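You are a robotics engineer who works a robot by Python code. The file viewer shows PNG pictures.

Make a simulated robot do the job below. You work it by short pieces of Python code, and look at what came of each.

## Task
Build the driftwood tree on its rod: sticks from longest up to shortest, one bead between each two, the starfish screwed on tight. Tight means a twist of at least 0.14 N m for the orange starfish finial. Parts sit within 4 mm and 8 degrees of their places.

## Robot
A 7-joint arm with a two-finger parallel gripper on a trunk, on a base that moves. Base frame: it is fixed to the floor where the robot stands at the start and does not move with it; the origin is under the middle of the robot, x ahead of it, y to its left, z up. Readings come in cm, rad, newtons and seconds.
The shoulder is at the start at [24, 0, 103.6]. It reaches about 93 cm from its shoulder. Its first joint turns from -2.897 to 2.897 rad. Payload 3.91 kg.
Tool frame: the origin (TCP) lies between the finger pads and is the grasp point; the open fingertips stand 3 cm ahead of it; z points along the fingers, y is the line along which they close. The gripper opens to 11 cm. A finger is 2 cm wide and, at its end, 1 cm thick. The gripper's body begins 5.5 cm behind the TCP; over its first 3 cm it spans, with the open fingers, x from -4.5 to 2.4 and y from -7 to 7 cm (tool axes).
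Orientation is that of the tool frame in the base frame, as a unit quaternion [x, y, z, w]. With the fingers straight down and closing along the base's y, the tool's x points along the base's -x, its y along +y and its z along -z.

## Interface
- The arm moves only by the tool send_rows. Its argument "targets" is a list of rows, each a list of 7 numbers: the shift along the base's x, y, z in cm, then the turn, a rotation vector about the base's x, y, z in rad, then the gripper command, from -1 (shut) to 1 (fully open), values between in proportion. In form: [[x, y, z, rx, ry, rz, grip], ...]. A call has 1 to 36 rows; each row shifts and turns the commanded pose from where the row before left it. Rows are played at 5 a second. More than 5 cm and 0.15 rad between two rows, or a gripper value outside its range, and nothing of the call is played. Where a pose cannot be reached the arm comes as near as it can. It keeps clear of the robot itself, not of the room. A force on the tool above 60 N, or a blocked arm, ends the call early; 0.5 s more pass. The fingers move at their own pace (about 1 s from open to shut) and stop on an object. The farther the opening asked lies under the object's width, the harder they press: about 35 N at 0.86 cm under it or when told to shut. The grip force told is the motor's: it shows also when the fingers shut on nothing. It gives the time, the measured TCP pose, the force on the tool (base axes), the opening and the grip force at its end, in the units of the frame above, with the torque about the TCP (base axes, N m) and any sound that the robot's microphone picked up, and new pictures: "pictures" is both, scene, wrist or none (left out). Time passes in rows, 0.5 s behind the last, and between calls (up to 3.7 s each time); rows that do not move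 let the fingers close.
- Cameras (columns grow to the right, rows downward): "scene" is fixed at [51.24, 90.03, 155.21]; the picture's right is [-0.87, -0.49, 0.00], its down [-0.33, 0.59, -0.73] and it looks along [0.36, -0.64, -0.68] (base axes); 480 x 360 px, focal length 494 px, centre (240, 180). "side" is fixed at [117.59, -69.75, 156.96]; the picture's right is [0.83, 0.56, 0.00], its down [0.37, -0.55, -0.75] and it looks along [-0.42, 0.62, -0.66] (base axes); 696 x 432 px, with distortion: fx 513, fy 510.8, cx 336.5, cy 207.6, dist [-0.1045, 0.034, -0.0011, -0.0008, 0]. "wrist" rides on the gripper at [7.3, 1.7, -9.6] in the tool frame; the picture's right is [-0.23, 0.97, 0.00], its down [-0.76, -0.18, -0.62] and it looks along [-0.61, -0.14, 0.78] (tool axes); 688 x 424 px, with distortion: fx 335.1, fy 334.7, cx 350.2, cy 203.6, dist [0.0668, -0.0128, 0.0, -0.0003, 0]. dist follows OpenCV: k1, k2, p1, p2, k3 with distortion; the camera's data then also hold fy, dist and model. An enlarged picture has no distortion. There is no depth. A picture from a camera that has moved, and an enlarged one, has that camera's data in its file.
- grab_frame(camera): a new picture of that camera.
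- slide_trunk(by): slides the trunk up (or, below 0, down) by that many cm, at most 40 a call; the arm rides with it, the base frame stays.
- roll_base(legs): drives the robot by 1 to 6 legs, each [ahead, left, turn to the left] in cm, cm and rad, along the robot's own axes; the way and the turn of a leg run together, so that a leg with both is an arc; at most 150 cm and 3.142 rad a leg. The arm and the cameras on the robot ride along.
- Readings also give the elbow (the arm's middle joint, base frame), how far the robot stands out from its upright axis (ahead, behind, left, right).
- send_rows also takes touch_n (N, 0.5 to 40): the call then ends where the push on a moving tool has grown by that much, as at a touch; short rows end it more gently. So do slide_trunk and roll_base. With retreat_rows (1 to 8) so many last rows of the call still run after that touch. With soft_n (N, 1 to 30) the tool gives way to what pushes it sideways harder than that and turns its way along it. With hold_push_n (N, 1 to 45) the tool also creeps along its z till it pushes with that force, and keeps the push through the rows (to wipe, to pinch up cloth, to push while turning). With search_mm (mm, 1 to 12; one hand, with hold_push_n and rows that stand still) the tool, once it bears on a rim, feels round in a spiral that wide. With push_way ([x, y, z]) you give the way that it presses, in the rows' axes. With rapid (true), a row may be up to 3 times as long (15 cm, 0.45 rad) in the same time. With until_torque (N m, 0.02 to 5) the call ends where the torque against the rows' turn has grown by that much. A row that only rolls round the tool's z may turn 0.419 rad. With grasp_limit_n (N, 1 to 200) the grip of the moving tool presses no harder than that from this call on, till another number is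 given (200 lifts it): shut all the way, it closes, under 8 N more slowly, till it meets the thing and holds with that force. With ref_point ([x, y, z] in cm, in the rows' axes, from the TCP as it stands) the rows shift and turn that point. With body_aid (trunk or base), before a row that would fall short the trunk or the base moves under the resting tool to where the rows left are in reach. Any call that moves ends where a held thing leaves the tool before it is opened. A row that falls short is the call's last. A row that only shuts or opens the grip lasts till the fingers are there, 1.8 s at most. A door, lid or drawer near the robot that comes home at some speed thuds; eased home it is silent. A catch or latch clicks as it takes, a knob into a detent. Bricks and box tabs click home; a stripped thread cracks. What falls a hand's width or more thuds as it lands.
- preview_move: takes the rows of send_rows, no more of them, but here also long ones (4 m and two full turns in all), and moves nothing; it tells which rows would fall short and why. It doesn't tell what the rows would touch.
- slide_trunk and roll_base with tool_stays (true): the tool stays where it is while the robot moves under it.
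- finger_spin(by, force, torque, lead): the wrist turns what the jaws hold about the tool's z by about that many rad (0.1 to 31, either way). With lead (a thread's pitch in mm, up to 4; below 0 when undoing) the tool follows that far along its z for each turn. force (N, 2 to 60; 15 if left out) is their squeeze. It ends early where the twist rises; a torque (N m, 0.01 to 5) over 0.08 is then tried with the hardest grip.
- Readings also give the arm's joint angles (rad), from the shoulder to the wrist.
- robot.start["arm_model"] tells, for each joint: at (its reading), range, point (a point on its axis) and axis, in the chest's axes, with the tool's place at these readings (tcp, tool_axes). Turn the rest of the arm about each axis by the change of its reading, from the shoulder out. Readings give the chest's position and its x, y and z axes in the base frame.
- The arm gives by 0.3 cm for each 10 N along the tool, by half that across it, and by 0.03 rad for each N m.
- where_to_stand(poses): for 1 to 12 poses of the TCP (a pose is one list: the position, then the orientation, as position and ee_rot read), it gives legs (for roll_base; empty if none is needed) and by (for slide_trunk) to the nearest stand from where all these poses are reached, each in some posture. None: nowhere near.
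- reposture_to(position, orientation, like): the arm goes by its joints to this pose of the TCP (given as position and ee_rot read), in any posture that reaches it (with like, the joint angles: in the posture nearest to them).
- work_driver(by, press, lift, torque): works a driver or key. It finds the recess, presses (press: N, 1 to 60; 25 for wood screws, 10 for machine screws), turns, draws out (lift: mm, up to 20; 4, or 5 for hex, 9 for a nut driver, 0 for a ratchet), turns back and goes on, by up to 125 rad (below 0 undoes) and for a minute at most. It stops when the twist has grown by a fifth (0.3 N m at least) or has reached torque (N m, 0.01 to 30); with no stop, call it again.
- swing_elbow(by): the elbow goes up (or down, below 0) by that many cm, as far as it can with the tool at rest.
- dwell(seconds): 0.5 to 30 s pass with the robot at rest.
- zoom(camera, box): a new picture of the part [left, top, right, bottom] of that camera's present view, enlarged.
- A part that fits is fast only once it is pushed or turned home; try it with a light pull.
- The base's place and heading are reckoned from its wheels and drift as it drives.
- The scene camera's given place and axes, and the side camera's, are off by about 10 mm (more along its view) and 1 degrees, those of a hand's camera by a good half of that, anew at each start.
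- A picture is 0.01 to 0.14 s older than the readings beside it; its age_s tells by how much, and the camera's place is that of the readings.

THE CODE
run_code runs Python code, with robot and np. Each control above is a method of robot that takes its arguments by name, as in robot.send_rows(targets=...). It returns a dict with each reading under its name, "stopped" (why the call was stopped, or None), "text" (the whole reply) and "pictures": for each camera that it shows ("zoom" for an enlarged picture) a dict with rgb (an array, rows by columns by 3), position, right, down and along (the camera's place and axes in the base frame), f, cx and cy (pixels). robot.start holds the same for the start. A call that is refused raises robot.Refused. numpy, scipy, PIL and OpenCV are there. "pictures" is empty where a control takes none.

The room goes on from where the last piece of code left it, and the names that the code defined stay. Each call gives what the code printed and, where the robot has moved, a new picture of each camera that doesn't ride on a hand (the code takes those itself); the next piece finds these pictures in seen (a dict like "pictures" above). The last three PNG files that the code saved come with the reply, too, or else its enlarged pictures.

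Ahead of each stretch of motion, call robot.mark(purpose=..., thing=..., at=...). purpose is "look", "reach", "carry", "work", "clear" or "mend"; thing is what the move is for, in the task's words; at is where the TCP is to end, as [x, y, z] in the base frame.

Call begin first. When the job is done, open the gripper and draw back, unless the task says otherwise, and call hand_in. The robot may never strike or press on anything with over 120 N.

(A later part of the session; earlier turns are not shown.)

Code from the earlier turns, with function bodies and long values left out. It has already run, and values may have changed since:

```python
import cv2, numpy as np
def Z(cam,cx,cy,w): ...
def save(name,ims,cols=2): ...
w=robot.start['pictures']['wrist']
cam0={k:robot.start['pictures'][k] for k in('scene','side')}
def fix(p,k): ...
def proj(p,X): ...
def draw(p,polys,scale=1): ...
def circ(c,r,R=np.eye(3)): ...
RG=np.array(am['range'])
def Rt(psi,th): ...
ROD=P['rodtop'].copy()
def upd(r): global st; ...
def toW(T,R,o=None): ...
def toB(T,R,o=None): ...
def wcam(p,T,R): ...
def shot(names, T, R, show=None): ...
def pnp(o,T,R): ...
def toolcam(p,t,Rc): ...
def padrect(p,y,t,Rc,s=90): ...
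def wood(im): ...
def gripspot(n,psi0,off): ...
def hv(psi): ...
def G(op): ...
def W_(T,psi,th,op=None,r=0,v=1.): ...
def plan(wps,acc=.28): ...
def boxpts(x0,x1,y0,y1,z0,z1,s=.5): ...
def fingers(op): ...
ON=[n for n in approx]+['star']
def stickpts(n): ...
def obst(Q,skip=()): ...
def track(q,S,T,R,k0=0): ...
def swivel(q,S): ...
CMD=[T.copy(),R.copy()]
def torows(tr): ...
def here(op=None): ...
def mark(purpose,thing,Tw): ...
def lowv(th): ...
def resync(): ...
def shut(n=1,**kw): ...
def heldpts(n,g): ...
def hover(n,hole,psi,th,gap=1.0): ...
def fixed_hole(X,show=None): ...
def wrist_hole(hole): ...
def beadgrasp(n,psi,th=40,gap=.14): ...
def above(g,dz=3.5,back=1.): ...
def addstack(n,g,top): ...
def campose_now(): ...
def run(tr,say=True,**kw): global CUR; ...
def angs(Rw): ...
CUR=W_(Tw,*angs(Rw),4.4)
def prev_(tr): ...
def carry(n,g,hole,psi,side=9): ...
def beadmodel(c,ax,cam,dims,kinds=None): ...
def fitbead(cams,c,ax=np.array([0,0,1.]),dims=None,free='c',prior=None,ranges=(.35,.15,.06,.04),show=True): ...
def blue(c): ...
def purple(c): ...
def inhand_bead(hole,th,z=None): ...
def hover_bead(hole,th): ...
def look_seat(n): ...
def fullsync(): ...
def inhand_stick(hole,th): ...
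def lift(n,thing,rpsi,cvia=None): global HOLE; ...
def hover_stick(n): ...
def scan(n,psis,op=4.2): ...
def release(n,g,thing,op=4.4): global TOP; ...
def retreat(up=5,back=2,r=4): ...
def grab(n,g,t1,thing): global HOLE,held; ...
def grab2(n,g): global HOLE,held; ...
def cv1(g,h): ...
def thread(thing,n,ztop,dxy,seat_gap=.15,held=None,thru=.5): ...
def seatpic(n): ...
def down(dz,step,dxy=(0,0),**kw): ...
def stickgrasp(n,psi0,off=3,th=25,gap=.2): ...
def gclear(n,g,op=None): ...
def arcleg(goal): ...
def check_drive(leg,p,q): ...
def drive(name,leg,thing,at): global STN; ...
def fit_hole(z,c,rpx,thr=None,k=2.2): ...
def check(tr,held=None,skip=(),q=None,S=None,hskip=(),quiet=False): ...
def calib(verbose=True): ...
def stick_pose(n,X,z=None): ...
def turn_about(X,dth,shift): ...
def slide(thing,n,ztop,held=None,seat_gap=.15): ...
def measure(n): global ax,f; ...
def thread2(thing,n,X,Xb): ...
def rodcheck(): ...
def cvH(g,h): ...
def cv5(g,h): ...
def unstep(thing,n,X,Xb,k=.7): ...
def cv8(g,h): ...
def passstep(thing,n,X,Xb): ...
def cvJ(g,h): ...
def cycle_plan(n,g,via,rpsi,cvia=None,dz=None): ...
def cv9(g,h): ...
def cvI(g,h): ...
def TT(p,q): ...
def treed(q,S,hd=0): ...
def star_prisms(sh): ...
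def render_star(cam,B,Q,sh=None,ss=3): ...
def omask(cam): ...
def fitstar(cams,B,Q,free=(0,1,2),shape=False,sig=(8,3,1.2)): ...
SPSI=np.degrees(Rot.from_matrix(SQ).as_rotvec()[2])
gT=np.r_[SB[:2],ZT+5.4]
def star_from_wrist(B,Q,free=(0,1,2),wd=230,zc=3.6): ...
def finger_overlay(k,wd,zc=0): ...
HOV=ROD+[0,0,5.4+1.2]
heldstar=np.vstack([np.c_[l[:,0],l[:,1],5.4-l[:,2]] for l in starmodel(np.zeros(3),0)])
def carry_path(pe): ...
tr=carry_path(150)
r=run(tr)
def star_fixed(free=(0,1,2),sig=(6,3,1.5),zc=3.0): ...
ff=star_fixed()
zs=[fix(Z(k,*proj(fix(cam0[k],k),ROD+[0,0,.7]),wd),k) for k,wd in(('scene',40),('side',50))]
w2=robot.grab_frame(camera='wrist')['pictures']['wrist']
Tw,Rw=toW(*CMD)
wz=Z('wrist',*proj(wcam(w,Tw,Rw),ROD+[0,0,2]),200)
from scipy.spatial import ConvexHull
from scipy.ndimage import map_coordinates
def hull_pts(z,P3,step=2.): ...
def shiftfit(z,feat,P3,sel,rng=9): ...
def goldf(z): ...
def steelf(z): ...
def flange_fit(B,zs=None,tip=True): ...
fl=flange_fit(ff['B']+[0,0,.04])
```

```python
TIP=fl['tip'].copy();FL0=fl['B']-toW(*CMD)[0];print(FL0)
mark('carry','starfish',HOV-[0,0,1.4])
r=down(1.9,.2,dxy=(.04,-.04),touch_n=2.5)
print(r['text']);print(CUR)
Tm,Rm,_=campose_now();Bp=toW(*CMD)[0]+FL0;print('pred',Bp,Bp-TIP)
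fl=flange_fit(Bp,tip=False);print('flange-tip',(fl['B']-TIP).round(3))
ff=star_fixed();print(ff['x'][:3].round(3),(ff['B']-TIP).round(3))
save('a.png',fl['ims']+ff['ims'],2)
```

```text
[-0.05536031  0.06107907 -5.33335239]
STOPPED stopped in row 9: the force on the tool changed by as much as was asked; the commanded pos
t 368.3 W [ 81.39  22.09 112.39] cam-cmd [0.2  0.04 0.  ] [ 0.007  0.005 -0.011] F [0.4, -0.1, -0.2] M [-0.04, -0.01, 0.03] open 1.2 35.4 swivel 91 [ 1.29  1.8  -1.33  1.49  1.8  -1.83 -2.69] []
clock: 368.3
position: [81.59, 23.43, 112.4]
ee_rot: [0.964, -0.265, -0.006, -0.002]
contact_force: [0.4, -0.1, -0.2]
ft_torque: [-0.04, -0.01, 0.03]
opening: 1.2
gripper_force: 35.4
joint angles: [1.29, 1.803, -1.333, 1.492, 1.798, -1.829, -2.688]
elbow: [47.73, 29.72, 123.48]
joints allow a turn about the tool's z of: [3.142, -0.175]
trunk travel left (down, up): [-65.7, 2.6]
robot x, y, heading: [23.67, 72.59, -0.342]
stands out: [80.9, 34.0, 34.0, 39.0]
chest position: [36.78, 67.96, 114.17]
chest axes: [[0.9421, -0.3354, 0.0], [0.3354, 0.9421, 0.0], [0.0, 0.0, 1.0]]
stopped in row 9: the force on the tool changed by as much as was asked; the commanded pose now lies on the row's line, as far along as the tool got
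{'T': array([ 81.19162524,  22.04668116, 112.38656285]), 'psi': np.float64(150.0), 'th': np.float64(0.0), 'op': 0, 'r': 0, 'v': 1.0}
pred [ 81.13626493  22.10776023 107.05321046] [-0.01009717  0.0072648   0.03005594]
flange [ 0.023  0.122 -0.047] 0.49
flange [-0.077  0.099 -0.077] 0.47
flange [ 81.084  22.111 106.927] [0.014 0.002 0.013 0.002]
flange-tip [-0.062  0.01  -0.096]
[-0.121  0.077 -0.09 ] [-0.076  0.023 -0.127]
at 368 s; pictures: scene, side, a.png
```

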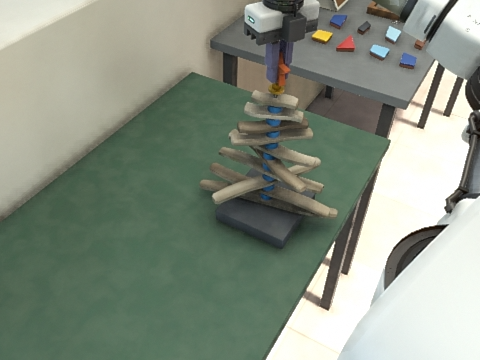

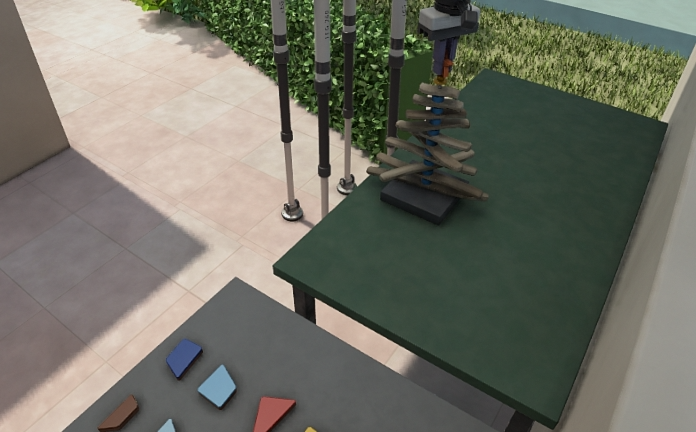

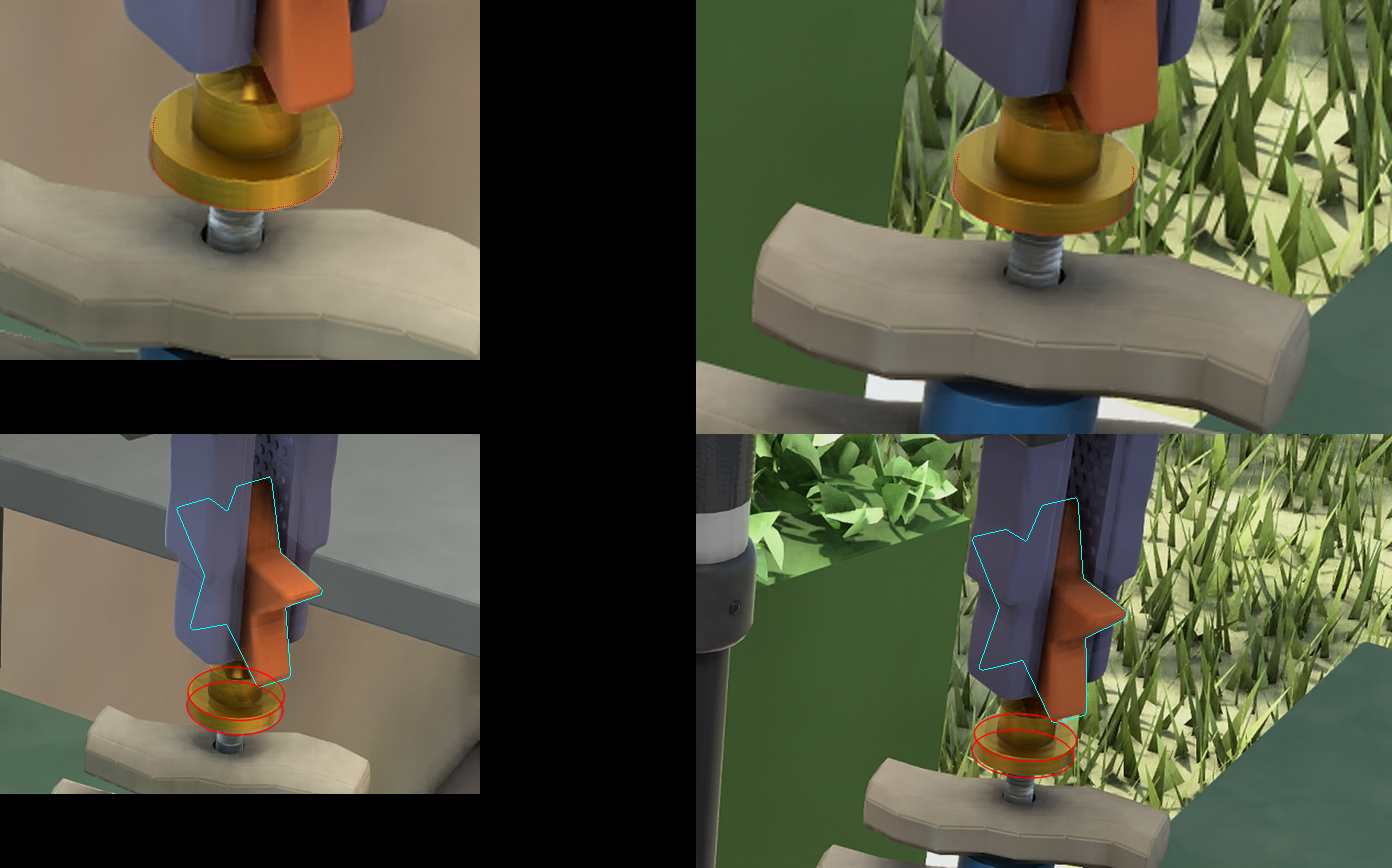

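```python
def rolls(total,g,mx=.40,a0=.16):
    # eased roll-only rows; total>0 = clockwise from above (tightening)
    s=np.sign(total);T=abs(total)
    for n in range(1,40):
        v=np.array([min(mx,a0*(i+1),a0*(n-i)) for i in range(n)])
        if v.sum()>=T-1e-9: break
    v*=T/v.sum();return [[0,0,0,0,0,float(-s*x),g] for x in v]
SL=[]
def srun(rows,**kw):
    r=upd(robot.send_rows(targets=rows,**kw));Tm,Rm,_=campose_now();Tw,Rw=toW(Tm,Rm)
    ps=np.degrees(np.arctan2(-Rw[1,0],-Rw[0,0]));SL.append(dict(T=Tw,R=Rw,psi=ps,r=r,rows=rows,kw=kw))
    keep=[l for l in r['text'].split('\n') if not any(l.startswith(s) for s in('clock','position','ee_rot','contact_f','ft_t','opening','gripper_f','joint','elbow','trunk','robot x','stands','chest'))]
    print('t',r['clock'],'W',Tw.round(2),'psi %.1f'%ps,'tilt',Rw[:2,2].round(3),'F',r['contact_force'],'M',r['ft_torque'],'open',r['opening'],r['gripper_force'],np.round(r['joint angles'],2),keep)
    return r
def look(zguess=None,name='a.png',full=False):
    B=np.r_[TIP[:2],SL[-1]['T'][2]-5.42 if zguess is None else zguess]
    f=flange_fit(B,tip=False);print('flange-tip',(f['B']-TIP).round(3));SL[-1]['B']=f['B']
    zs=[Z(k,*proj(fix(cam0[k],k),B+[0,0,2.5]),wd) for k,wd in(('scene',90),('side',110))]
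    save(name,f['ims']+zs,2);return f
mark('work','starfish',HOV-[0,0,1.5])
rows=[[.05,-.01,0,0,0,0,-1],[0,0,0,0,0,0,-1]]+rolls(np.pi,-1,mx=.33,a0=.11)+[[0,0,0,0,0,0,-1]]*2
print(len(rows),robot.preview_move(targets=rows)['text'][:100])
r=srun(rows,hold_push_n=4,until_torque=.2)
f=look()
```

```text
16 every row is in reach
t 371.7 W [ 81.11  22.09 111.7 ] psi -30.7 tilt [ 0.002 -0.004] F [-4.9, 1.4, 1.9] M [0.05, 0.03, 0.02] open 1.2 34.7 [ 1.31  1.84 -1.39  1.52  1.83 -1.75  0.45] ['mean force: [-3.96, 0.22, 3.27]']
flange [-0.013  0.015 -0.043] 0.45
flange [-0.025  0.071 -0.073] 0.43
flange [ 81.165  22.052 106.231] [0.014 0.002 0.014 0.002]
flange-tip [ 0.018 -0.048 -0.793]
at 372 s; pictures: scene, side, a.png
```

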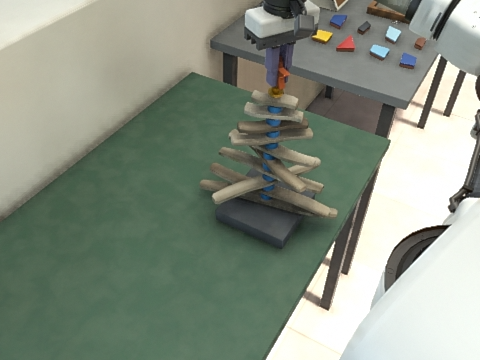

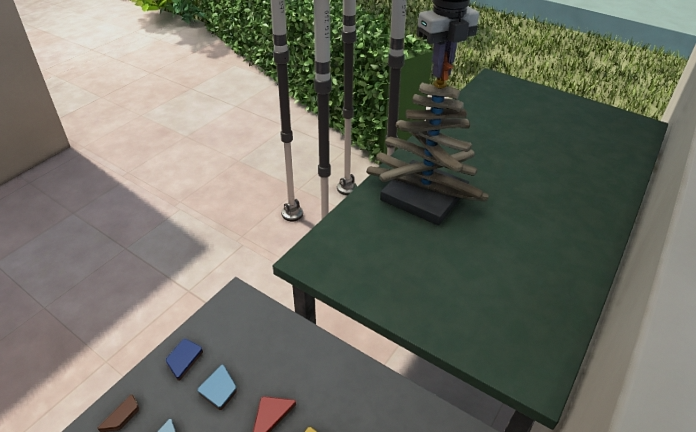

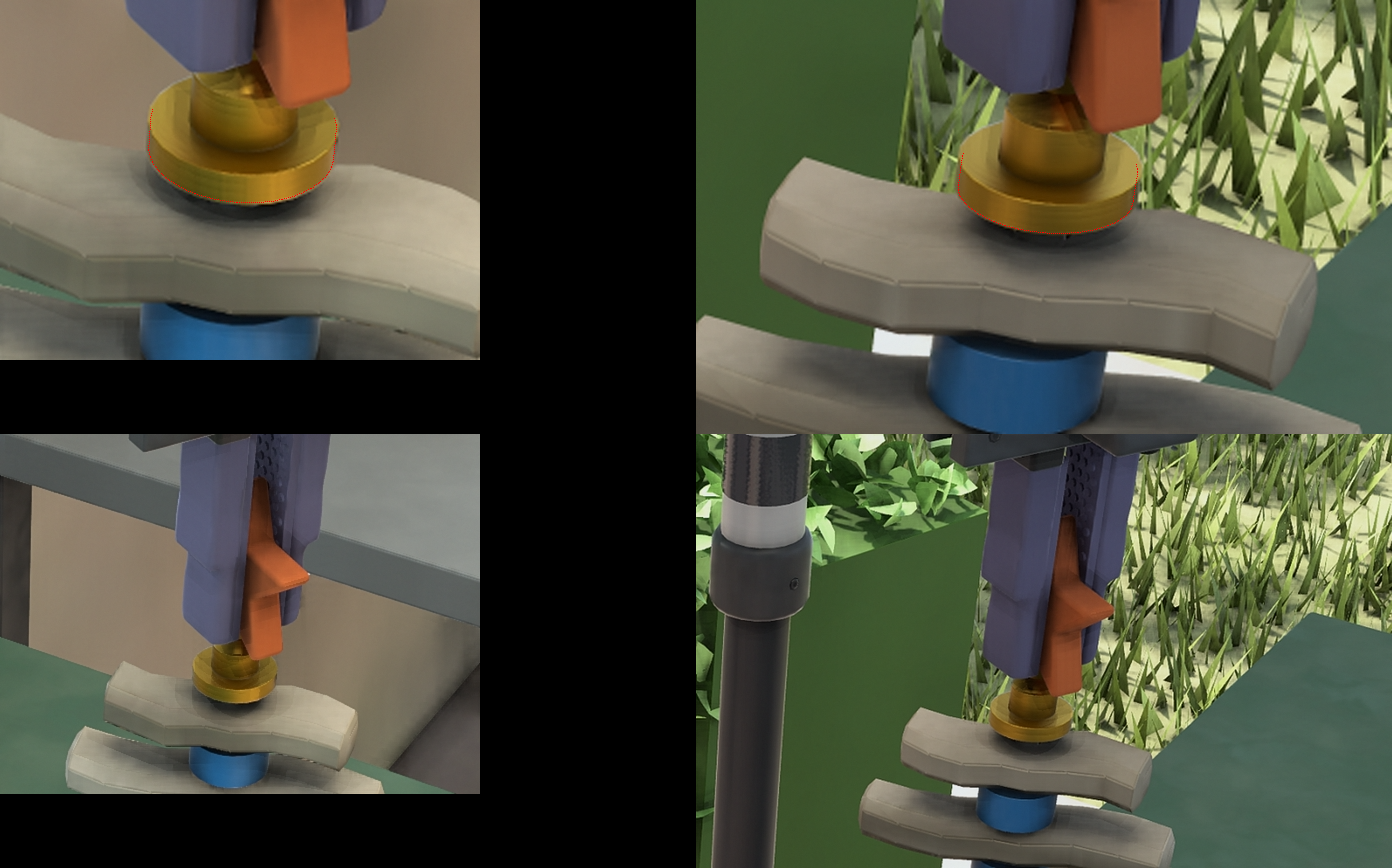

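```python
rows=[[-.08,0,0,0,0,0,-1]]+rolls(2.0,-1,mx=.36,a0=.13)+[[0,0,0,0,0,0,-1]]*2
print(len(rows),robot.preview_move(targets=rows)['text'][:100])
r=srun(rows,hold_push_n=4,until_torque=.2)
f=look()
```

```text
11 every row is in reach
t 374.1 W [ 81.31  22.15 111.63] psi -145.2 tilt [-0.003 -0.001] F [2.5, 0.2, 3.8] M [0.04, -0.06, 0.01] open 1.2 34.8 [ 1.32  1.91 -1.46  1.51  1.9  -1.7   2.43] ['mean force: [2.53, 0.45, 3.56]']
flange [-0.008 -0.009 -0.042] 0.44
flange [-0.027  0.031 -0.07 ] 0.43
flange [ 81.155  22.062 106.198] [0.016 0.002 0.016 0.002]
flange-tip [ 0.009 -0.039 -0.825]
at 374 s; pictures: scene, side, a.png
```

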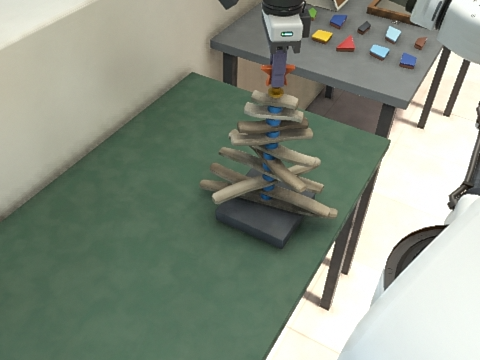

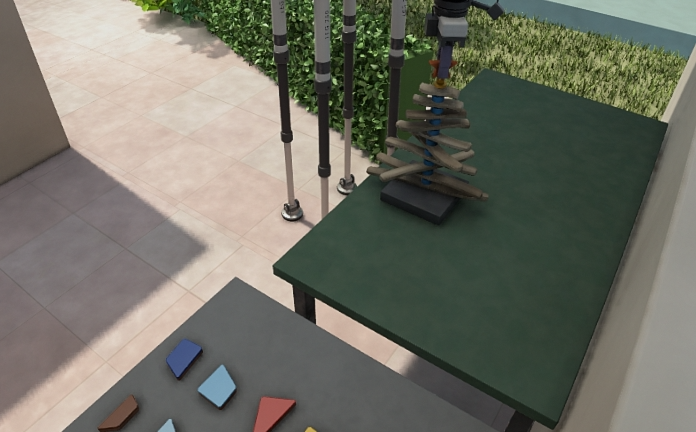

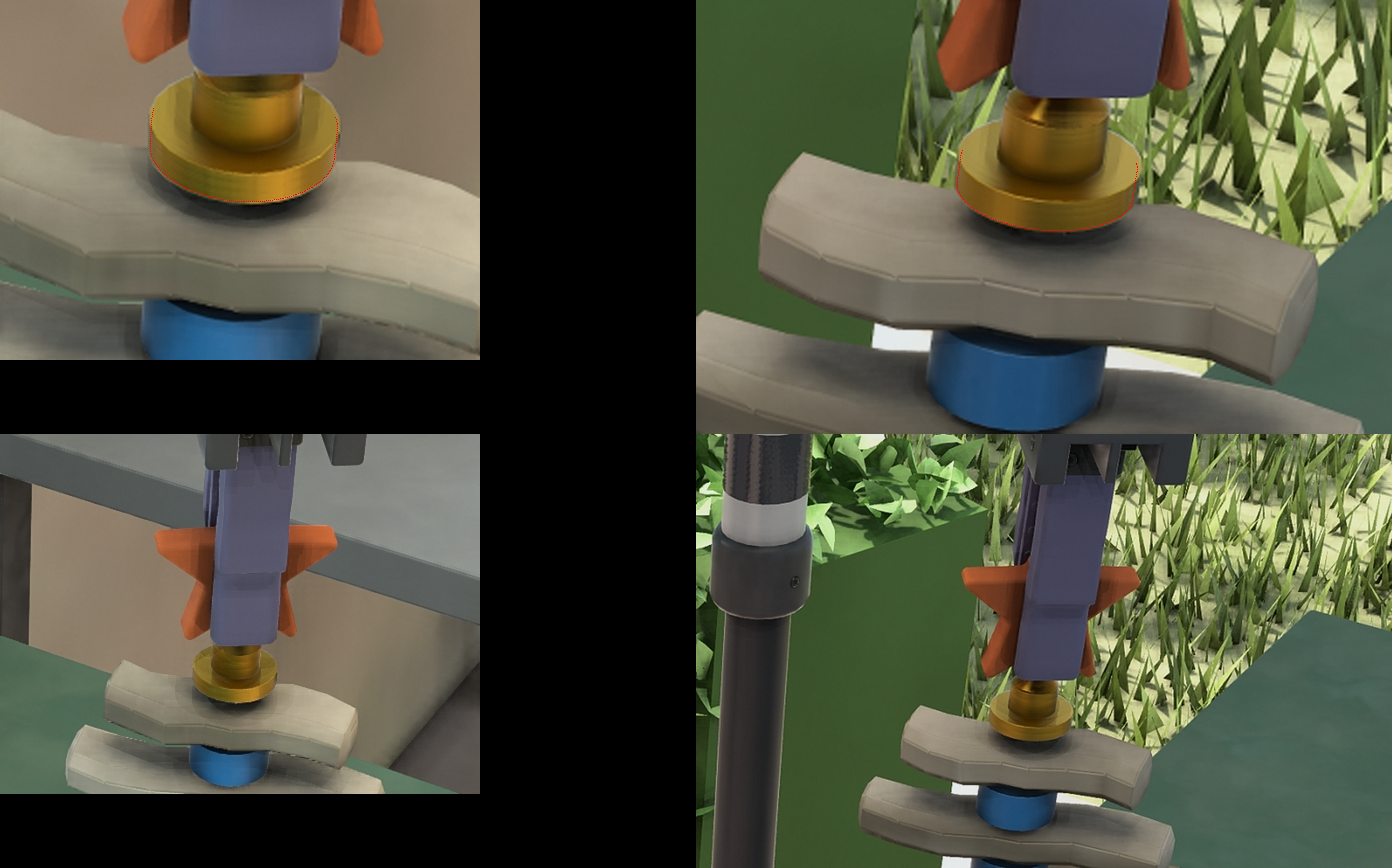

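```python
GO=G(7.3)
def cycle(dx=0,dy=0,dz=-.06,fw_=np.pi,mx=.40,back=np.pi):
    bk=rolls(-back,GO,mx=.415,a0=.17);fwd=rolls(fw_,-1,mx=mx,a0=.14)
    assert abs(fwd[0][5])<=.149
    fwd[0][2]=dz
    if abs(dx)+abs(dy)>0:
        ex=abs(bk[0][5])-.145
        if ex>0: bk[0][5]-=ex;bk[1][5]+=ex
        bk[0][0]=dx;bk[0][1]=dy
    return [[0,0,0,0,0,0,GO]]+bk+[[0,0,0,0,0,0,-1]]+fwd
rows=cycle(dx=.03,dz=-.09)+[[0,0,0,0,0,0,-1]]*2
print(np.round(rows,3)[:,[0,2,5,6]].tolist());print(len(rows),robot.preview_move(targets=rows)['text'][:100])
mark('work','starfish',HOV-[0,0,2.1])
r=srun(rows,until_torque=.2)
f=look()
```

```text
[[0.0, 0.0, 0.0, 0.327], [0.03, 0.0, 0.145, 0.327], [0.0, 0.0, 0.311, 0.327], [0.0, 0.0, 0.371, 0.327], [0.0, 0.0, 0.371, 0.327], [0.0, 0.0, 0.371, 0.327], [0.0, 0.0, 0.371, 0.327], [0.0, 0.0, 0.371, 0.327], [0.0, 0.0, 0.371, 0.327], [0.0, 0.0, 0.304, 0.327], [0.0, 0.0, 0.152, 0.327], [0.0, 0.0, 0.0, -1.0], [0.0, -0.09, -0.136, -1.0], [0.0, 0.0, -0.271, -1.0], [0.0, 0.0, -0.388, -1.0], [0.0, 0.0, -0.388, -1.0], [0.0, 0.0, -0.388, -1.0], [0.0, 0.0, -0.388, -1.0], [0.0, 0.0, -0.388, -1.0], [0.0, 0.0, -0.388, -1.0], [0.0, 0.0, -0.271, -1.0], [0.0, 0.0, -0.136, -1.0], [0.0, 0.0, 0.0, -1.0], [0.0, 0.0, 0.0, -1.0]]
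24 every row is in reach
t 381.3 W [ 81.24  22.19 111.15] psi -144.9 tilt [-0.01  -0.006] F [1.2, 0.6, 0.2] M [-0.01, 0.03, 0.0] open 1.2 35.4 [ 1.32  1.95 -1.51  1.52  1.94 -1.66  2.41] ['mean force: [0.86, 0.45, -0.04]']
flange [ 0.006 -0.138 -0.067] 0.05
flange [ 0.019 -0.127 -0.087] 0.04
flange [ 81.156  22.084 105.881] [0.003 0.    0.003 0.   ]
flange-tip [ 0.01  -0.016 -1.142]
at 381 s; pictures: scene, side, a.png
```

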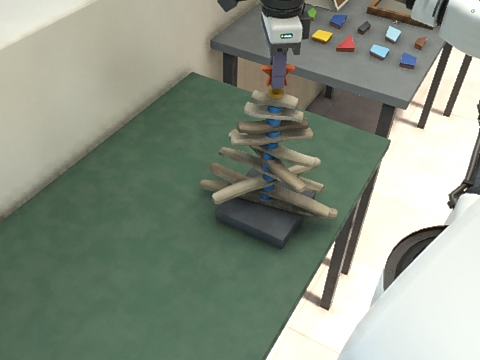

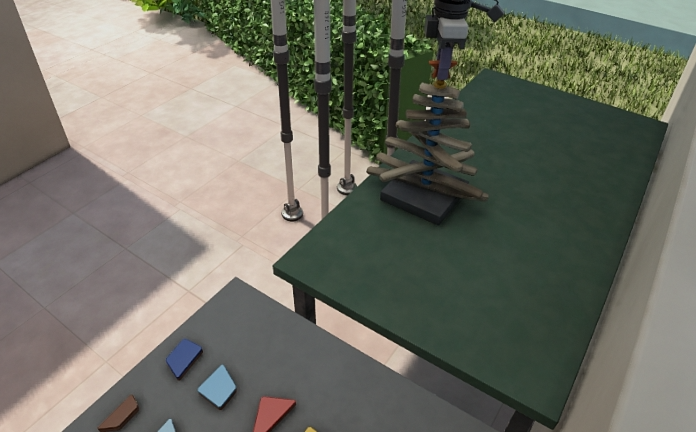

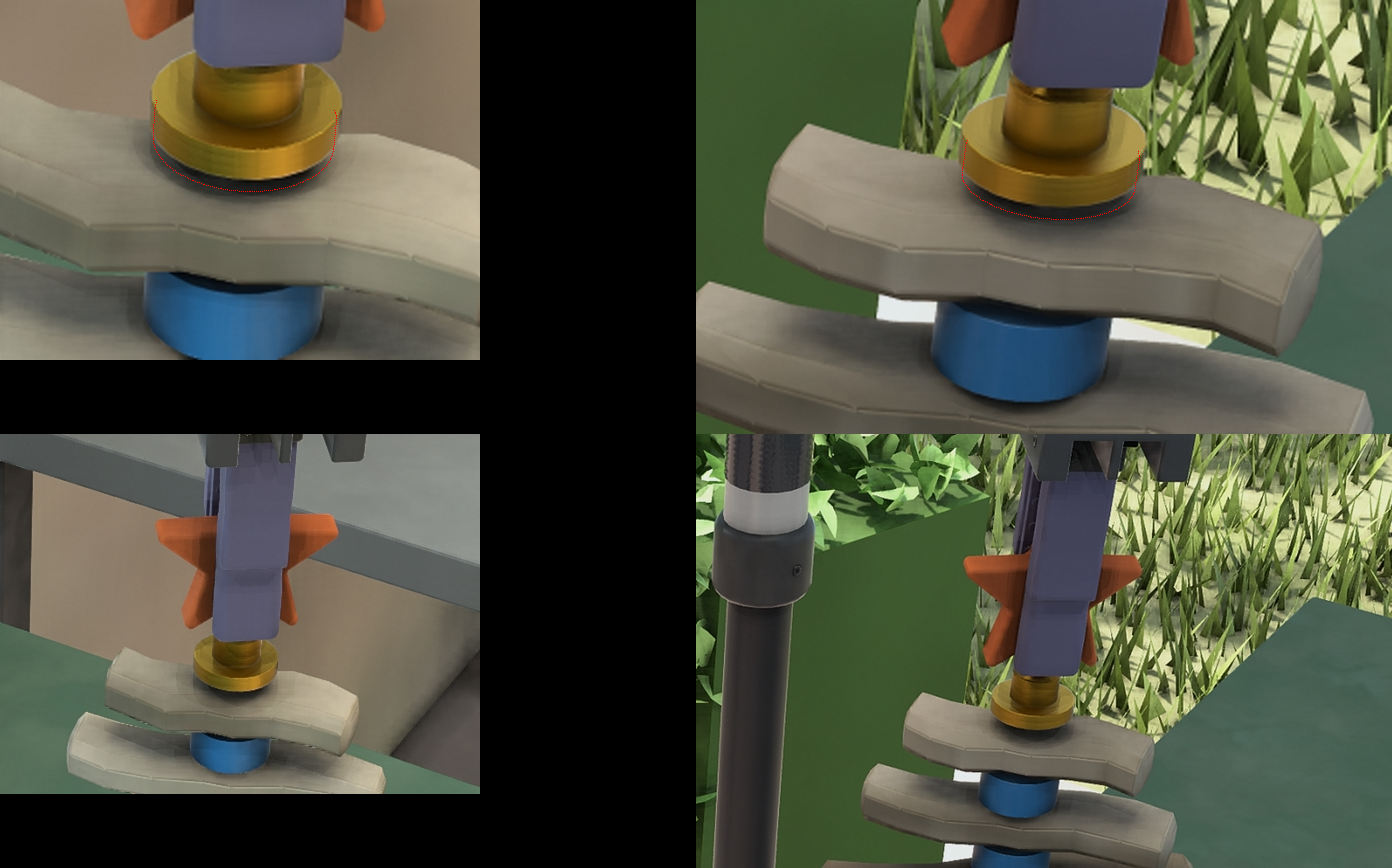

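```python
f=look(106.12)
print([(s['T'].round(2),s['r']['position'],s['r']['chest position'],s['r']['elbow'],s['r']['trunk travel left (down, up)']) for s in SL])
```

```text
flange [-0.005 -0.04  -0.041] 0.44
flange [-0.021  0.003 -0.064] 0.42
flange [ 81.158  22.058 106.137] [0.015 0.002 0.015 0.002]
flange-tip [ 0.011 -0.043 -0.886]
[(array([ 81.11,  22.09, 111.7 ]), [81.61, 23.54, 111.66], [36.73, 67.98, 114.17], [46.96, 29.78, 124.37], [-65.7, 2.6]), (array([ 81.31,  22.15, 111.63]), [81.7, 23.46, 111.57], [36.77, 67.99, 114.17], [46.82, 30.64, 126.53], [-65.7, 2.6]), (array([ 81.24,  22.19, 111.15]), [81.65, 23.49, 111.42], [36.76, 68.01, 114.17], [46.85, 31.13, 127.99], [-65.7, 2.6])]
at 381 s; pictures: a.png
```

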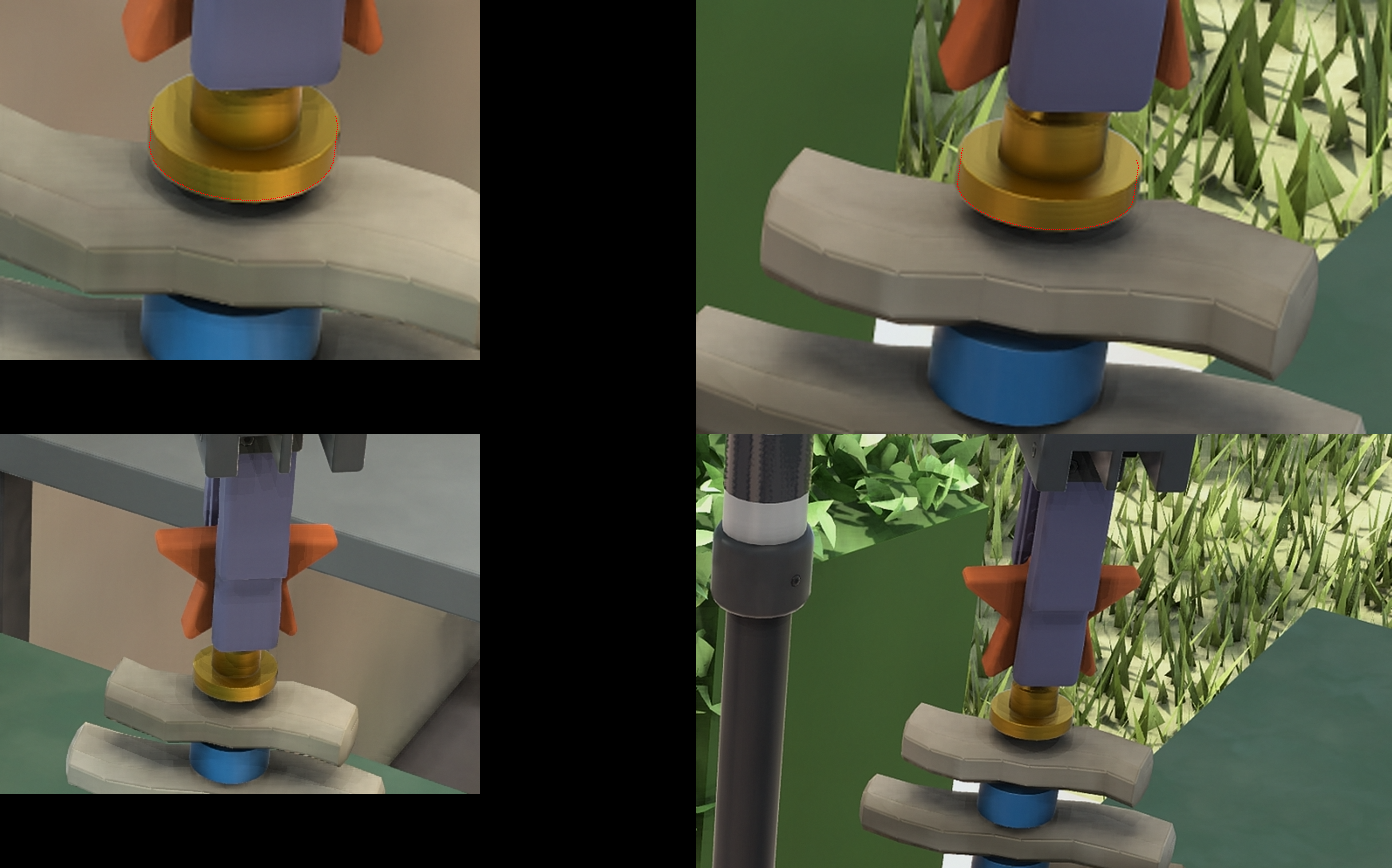

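```python
mark('work','starfish',HOV-[0,0,2.4])
zl=SL[-1]['B'][2]
for i in range(4):
    rows=cycle(dx=(.015 if i==0 else 0),dz=-.055)
    pv=robot.preview_move(targets=rows)['text']
    if not pv.startswith('every row'): print(pv);break
    r=srun(rows,until_torque=.1)
    if r['stopped']: break
    f=look(zl-.0625);zl=f['B'][2]
    if np.linalg.norm(r['contact_force'])>6 or abs(r['ft_torque'][2])>.07 or r['joint angles'][1]>2.1: print('pause');break
```

```text
t 388.3 W [ 81.2   22.11 111.26] psi -145.2 tilt [-0.008 -0.004] F [-1.8, 2.8, 3.1] M [0.01, 0.01, 0.01] open 1.2 34.8 [ 1.32  1.96 -1.52  1.51  1.95 -1.65  2.41] []
flange [-0.007 -0.021 -0.045] 0.44
flange [-0.021  0.006 -0.059] 0.41
flange [ 81.152  22.073 106.08 ] [0.015 0.002 0.014 0.002]
flange-tip [ 0.006 -0.028 -0.944]
t 395.6 W [ 81.22  22.22 111.22] psi -145.0 tilt [-0.009 -0.006] F [0.0, 0.0, 0.1] M [-0.01, 0.0, 0.04] open 1.2 34.9 [ 1.32  1.93 -1.49  1.52  1.91 -1.67  2.42] []
flange [-0.007 -0.017 -0.044] 0.44
flange [-0.021  0.007 -0.057] 0.41
flange [ 81.15   22.076 106.019] [0.014 0.002 0.014 0.002]
flange-tip [ 0.004 -0.024 -1.004]
t 402.4 W [ 81.17  22.18 111.26] psi -145.2 tilt [-0.01  -0.006] F [-2.0, -1.7, 3.0] M [-0.02, 0.01, 0.05] open 1.2 35.3 [ 1.32  1.96 -1.52  1.52  1.94 -1.65  2.42] []
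flange [-0.009 -0.018 -0.041] 0.44
flange [-0.02   0.003 -0.052] 0.40
flange [ 81.15   22.08  105.962] [0.015 0.002 0.015 0.002]
flange-tip [ 0.004 -0.021 -1.061]
t 409.4 W [ 81.22  22.14 111.05] psi -145.2 tilt [-0.009 -0.007] F [-1.5, -0.2, 1.5] M [-0.05, 0.03, 0.02] open 1.2 35.3 [ 1.32  1.95 -1.51  1.52  1.93 -1.66  2.42] []
flange [-0.011 -0.01  -0.044] 0.44
flange [-0.019  0.018 -0.055] 0.40
flange [ 81.154  22.075 105.892] [0.015 0.002 0.014 0.002]
flange-tip [ 0.008 -0.025 -1.131]
at 409 s; pictures: scene, side, a.png
```

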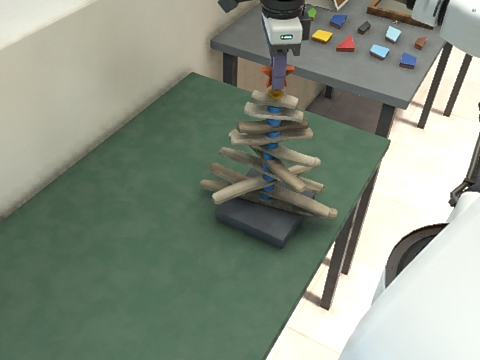

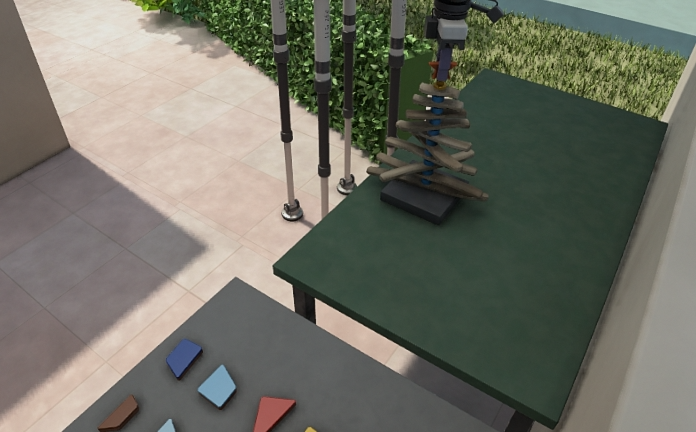

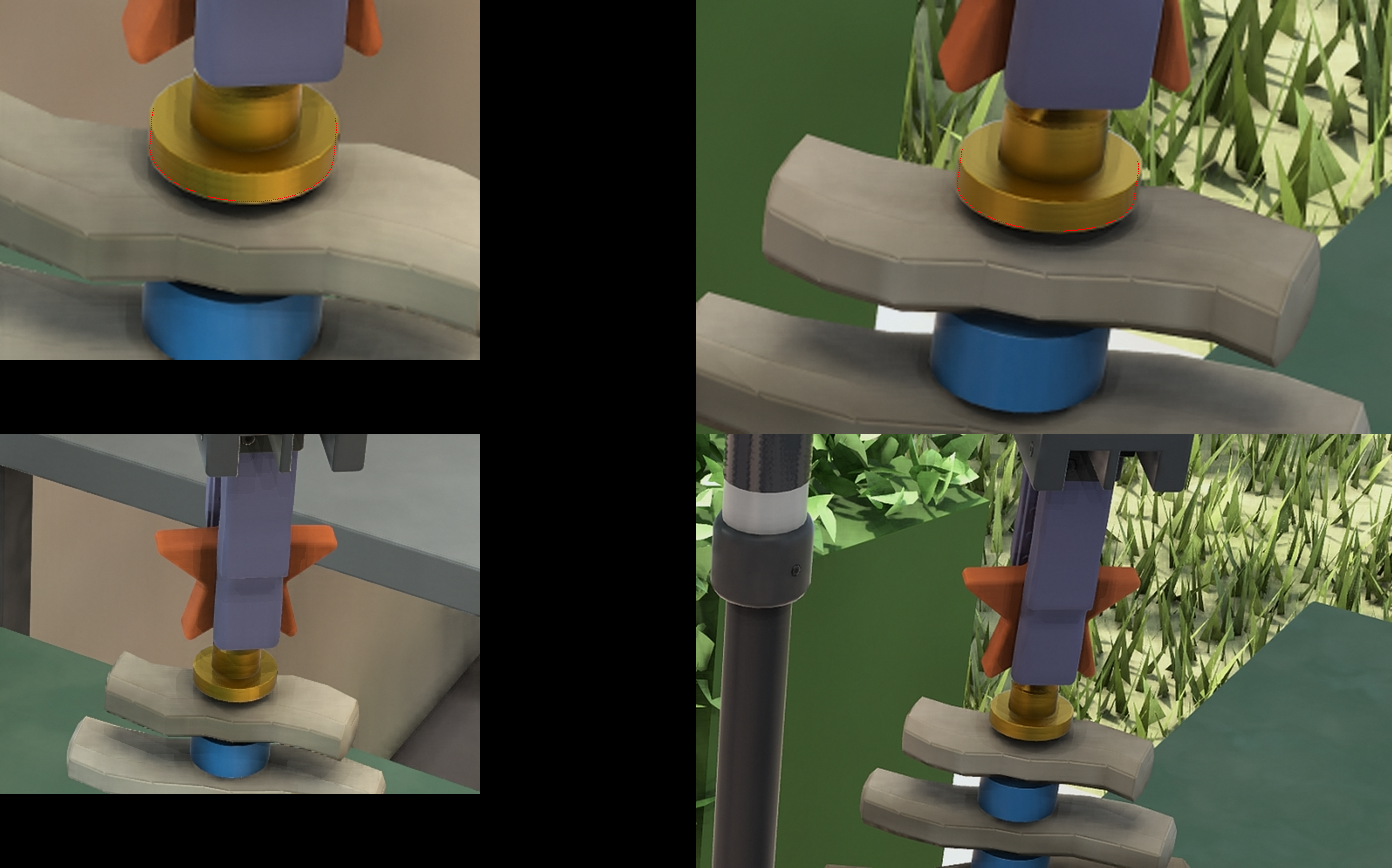

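```python
mark('work','starfish',HOV-[0,0,2.6])
for i in range(2):
    rows=cycle(dx=(-.015 if i==0 else 0),dz=-.045,mx=.17)
    pv=robot.preview_move(targets=rows)['text']
    if not pv.startswith('every row'): print(pv);break
    r=srun(rows,until_torque=.08,grasp_limit_n=16)
    f=look(zl-.0625);zl=f['B'][2]
    if r['stopped']: print(r['text']);break
    if np.linalg.norm(r['contact_force'])>6 or abs(r['ft_torque'][2])>.07 or r['joint angles'][1]>2.1: print('pause');break
print(len(rows))
```

```text
t 420.7 W [ 81.3   22.28 111.09] psi -145.3 tilt [-0.01  -0.004] F [-0.1, 3.2, -0.1] M [-0.05, -0.09, 0.02] open 1.21 14.0 [ 1.32  1.96 -1.53  1.52  1.95 -1.64  2.41] []
flange [-0.008 -0.016 -0.045] 0.44
flange [-0.021  0.003 -0.055] 0.39
flange [ 81.149  22.08  105.834] [0.015 0.002 0.015 0.002]
flange-tip [ 0.002 -0.02  -1.189]
t 430.7 W [ 81.04  22.23 110.95] psi -62.4 tilt [ 0.003 -0.011] F [1.1, -0.1, 0.2] M [-0.03, -0.02, -0.16] open 1.21 14.9 [ 1.33  1.91 -1.47  1.54  1.9  -1.67  0.99] ['stopped in row 24: the torque grew by the amount asked; the commanded pose is now the measured one']
flange [-0.004 -0.038 -0.043] 0.44
flange [-0.015 -0.024 -0.056] 0.39
flange [ 81.147  22.083 105.804] [0.013 0.002 0.013 0.001]
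flange-tip [ 1.000e-03 -1.700e-02 -1.219e+00]
clock: 430.7
position: [81.63, 23.45, 110.94]
ee_rot: [0.518, 0.855, -0.004, 0.007]
contact_force: [1.1, -0.1, 0.2]
ft_torque: [-0.03, -0.02, -0.16]
opening: 1.21
gripper_force: 14.9
joint angles: [1.33, 1.911, -1.471, 1.538, 1.897, -1.667, 0.988]
elbow: [46.08, 30.4, 126.42]
joints allow a turn about the tool's z of: [1.396, -4.014]
trunk travel left (down, up): [-65.9, 2.3]
robot x, y, heading: [23.68, 72.59, -0.342]
stands out: [76.7, 34.0, 34.0, 38.9]
chest position: [36.86, 67.96, 114.26]
chest axes: [[0.9421, -0.3353, 0.0], [0.3353, 0.9421, 0.0001], [0.0, -0.0001, 1.0]]
stopped in row 24: the torque grew by the amount asked; the commanded pose is now the measured one
31
at 431 s; pictures: scene, side, a.png
```

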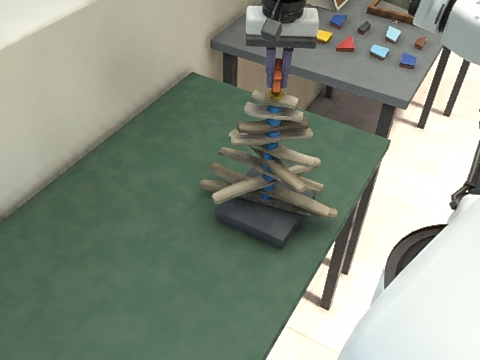

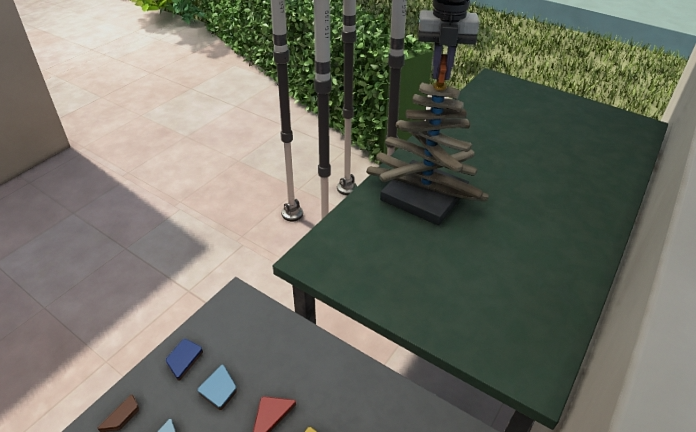

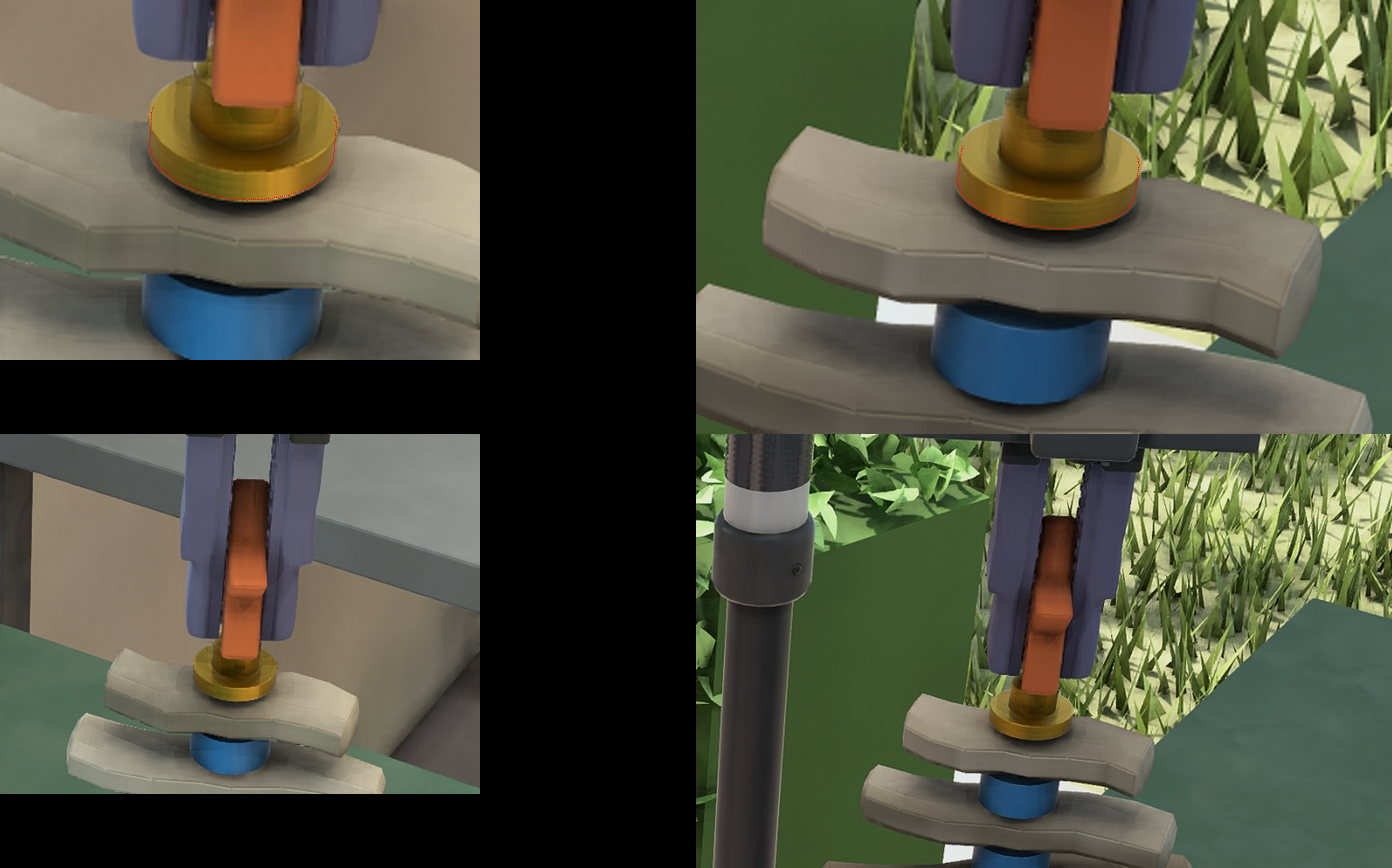

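```python
mark('work','starfish',HOV-[0,0,2.65])
rows=[[0,0,0,0,0,-.02,-1]]*3
r=srun(rows,until_torque=.5)
print(r['text'])
```

```text
t 431.6 W [ 81.11  22.09 111.02] psi -65.1 tilt [ 0.005 -0.011] F [0.6, 0.3, 0.5] M [-0.01, -0.01, 0.2] open 1.21 14.1 [ 1.33  1.91 -1.47  1.54  1.9  -1.67  1.03] []
clock: 431.6
position: [81.63, 23.45, 110.94]
ee_rot: [0.538, 0.843, -0.006, 0.007]
contact_force: [0.6, 0.3, 0.5]
ft_torque: [-0.01, -0.01, 0.2]
opening: 1.21
gripper_force: 14.1
joint angles: [1.33, 1.913, -1.473, 1.536, 1.897, -1.667, 1.035]
elbow: [46.31, 30.63, 126.38]
joints allow a turn about the tool's z of: [1.396, -4.014]
trunk travel left (down, up): [-65.9, 2.3]
robot x, y, heading: [23.68, 72.59, -0.342]
stands out: [76.8, 34.0, 34.0, 38.9]
chest position: [36.85, 67.96, 114.26]
chest axes: [[0.9421, -0.3354, 0.0], [0.3354, 0.9421, 0.0], [0.0, 0.0, 1.0]]
at 432 s; pictures: scene, side
```

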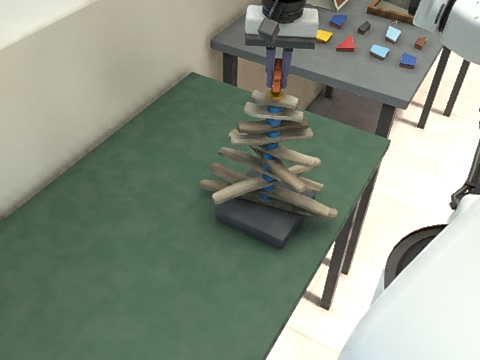

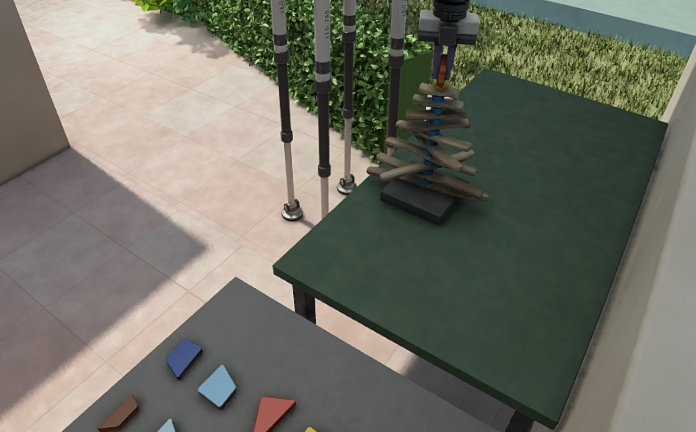

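```python
rows=[[0,0,0,0,0,-.02,-1]]*3+[[0,0,0,0,0,0,-1]]*2
r=srun(rows,until_torque=.15)
print(r['text'])
f=look(zl)
zs=[Z(k,*proj(fix(cam0[k],k),ROD-[0,0,13]),wd) for k,wd in(('scene',260),('side',300))]
save('b.png',zs,2)
```

```text
t 432.6 W [ 81.14  22.21 111.12] psi -68.5 tilt [ 0.004 -0.011] F [-0.2, -0.1, 0.0] M [0.0, -0.01, 0.19] open 1.21 13.7 [ 1.33  1.92 -1.48  1.54  1.9  -1.66  1.09] ['mean force: [-0.32, 0.0, -0.04]']
clock: 432.6
position: [81.64, 23.45, 110.94]
ee_rot: [0.564, 0.826, -0.004, 0.007]
contact_force: [-0.2, -0.1, 0.0]
mean force: [-0.32, 0.0, -0.04]
ft_torque: [0.0, -0.01, 0.19]
opening: 1.21
gripper_force: 13.7
joint angles: [1.328, 1.915, -1.477, 1.536, 1.901, -1.665, 1.094]
elbow: [46.49, 30.72, 126.73]
joints allow a turn about the tool's z of: [1.396, -4.014]
trunk travel left (down, up): [-65.9, 2.3]
robot x, y, heading: [23.68, 72.59, -0.342]
stands out: [76.9, 34.0, 34.0, 38.9]
chest position: [36.85, 67.97, 114.26]
chest axes: [[0.9421, -0.3354, 0.0], [0.3354, 0.9421, 0.0], [0.0, 0.0, 1.0]]
flange [-0.008 -0.008 -0.044] 0.44
flange [-0.019  0.006 -0.052] 0.38
flange [ 81.147  22.085 105.803] [0.014 0.002 0.013 0.002]
flange-tip [ 1.000e-03 -1.500e-02 -1.221e+00]
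at 433 s; pictures: scene, side, a.png, b.png
```

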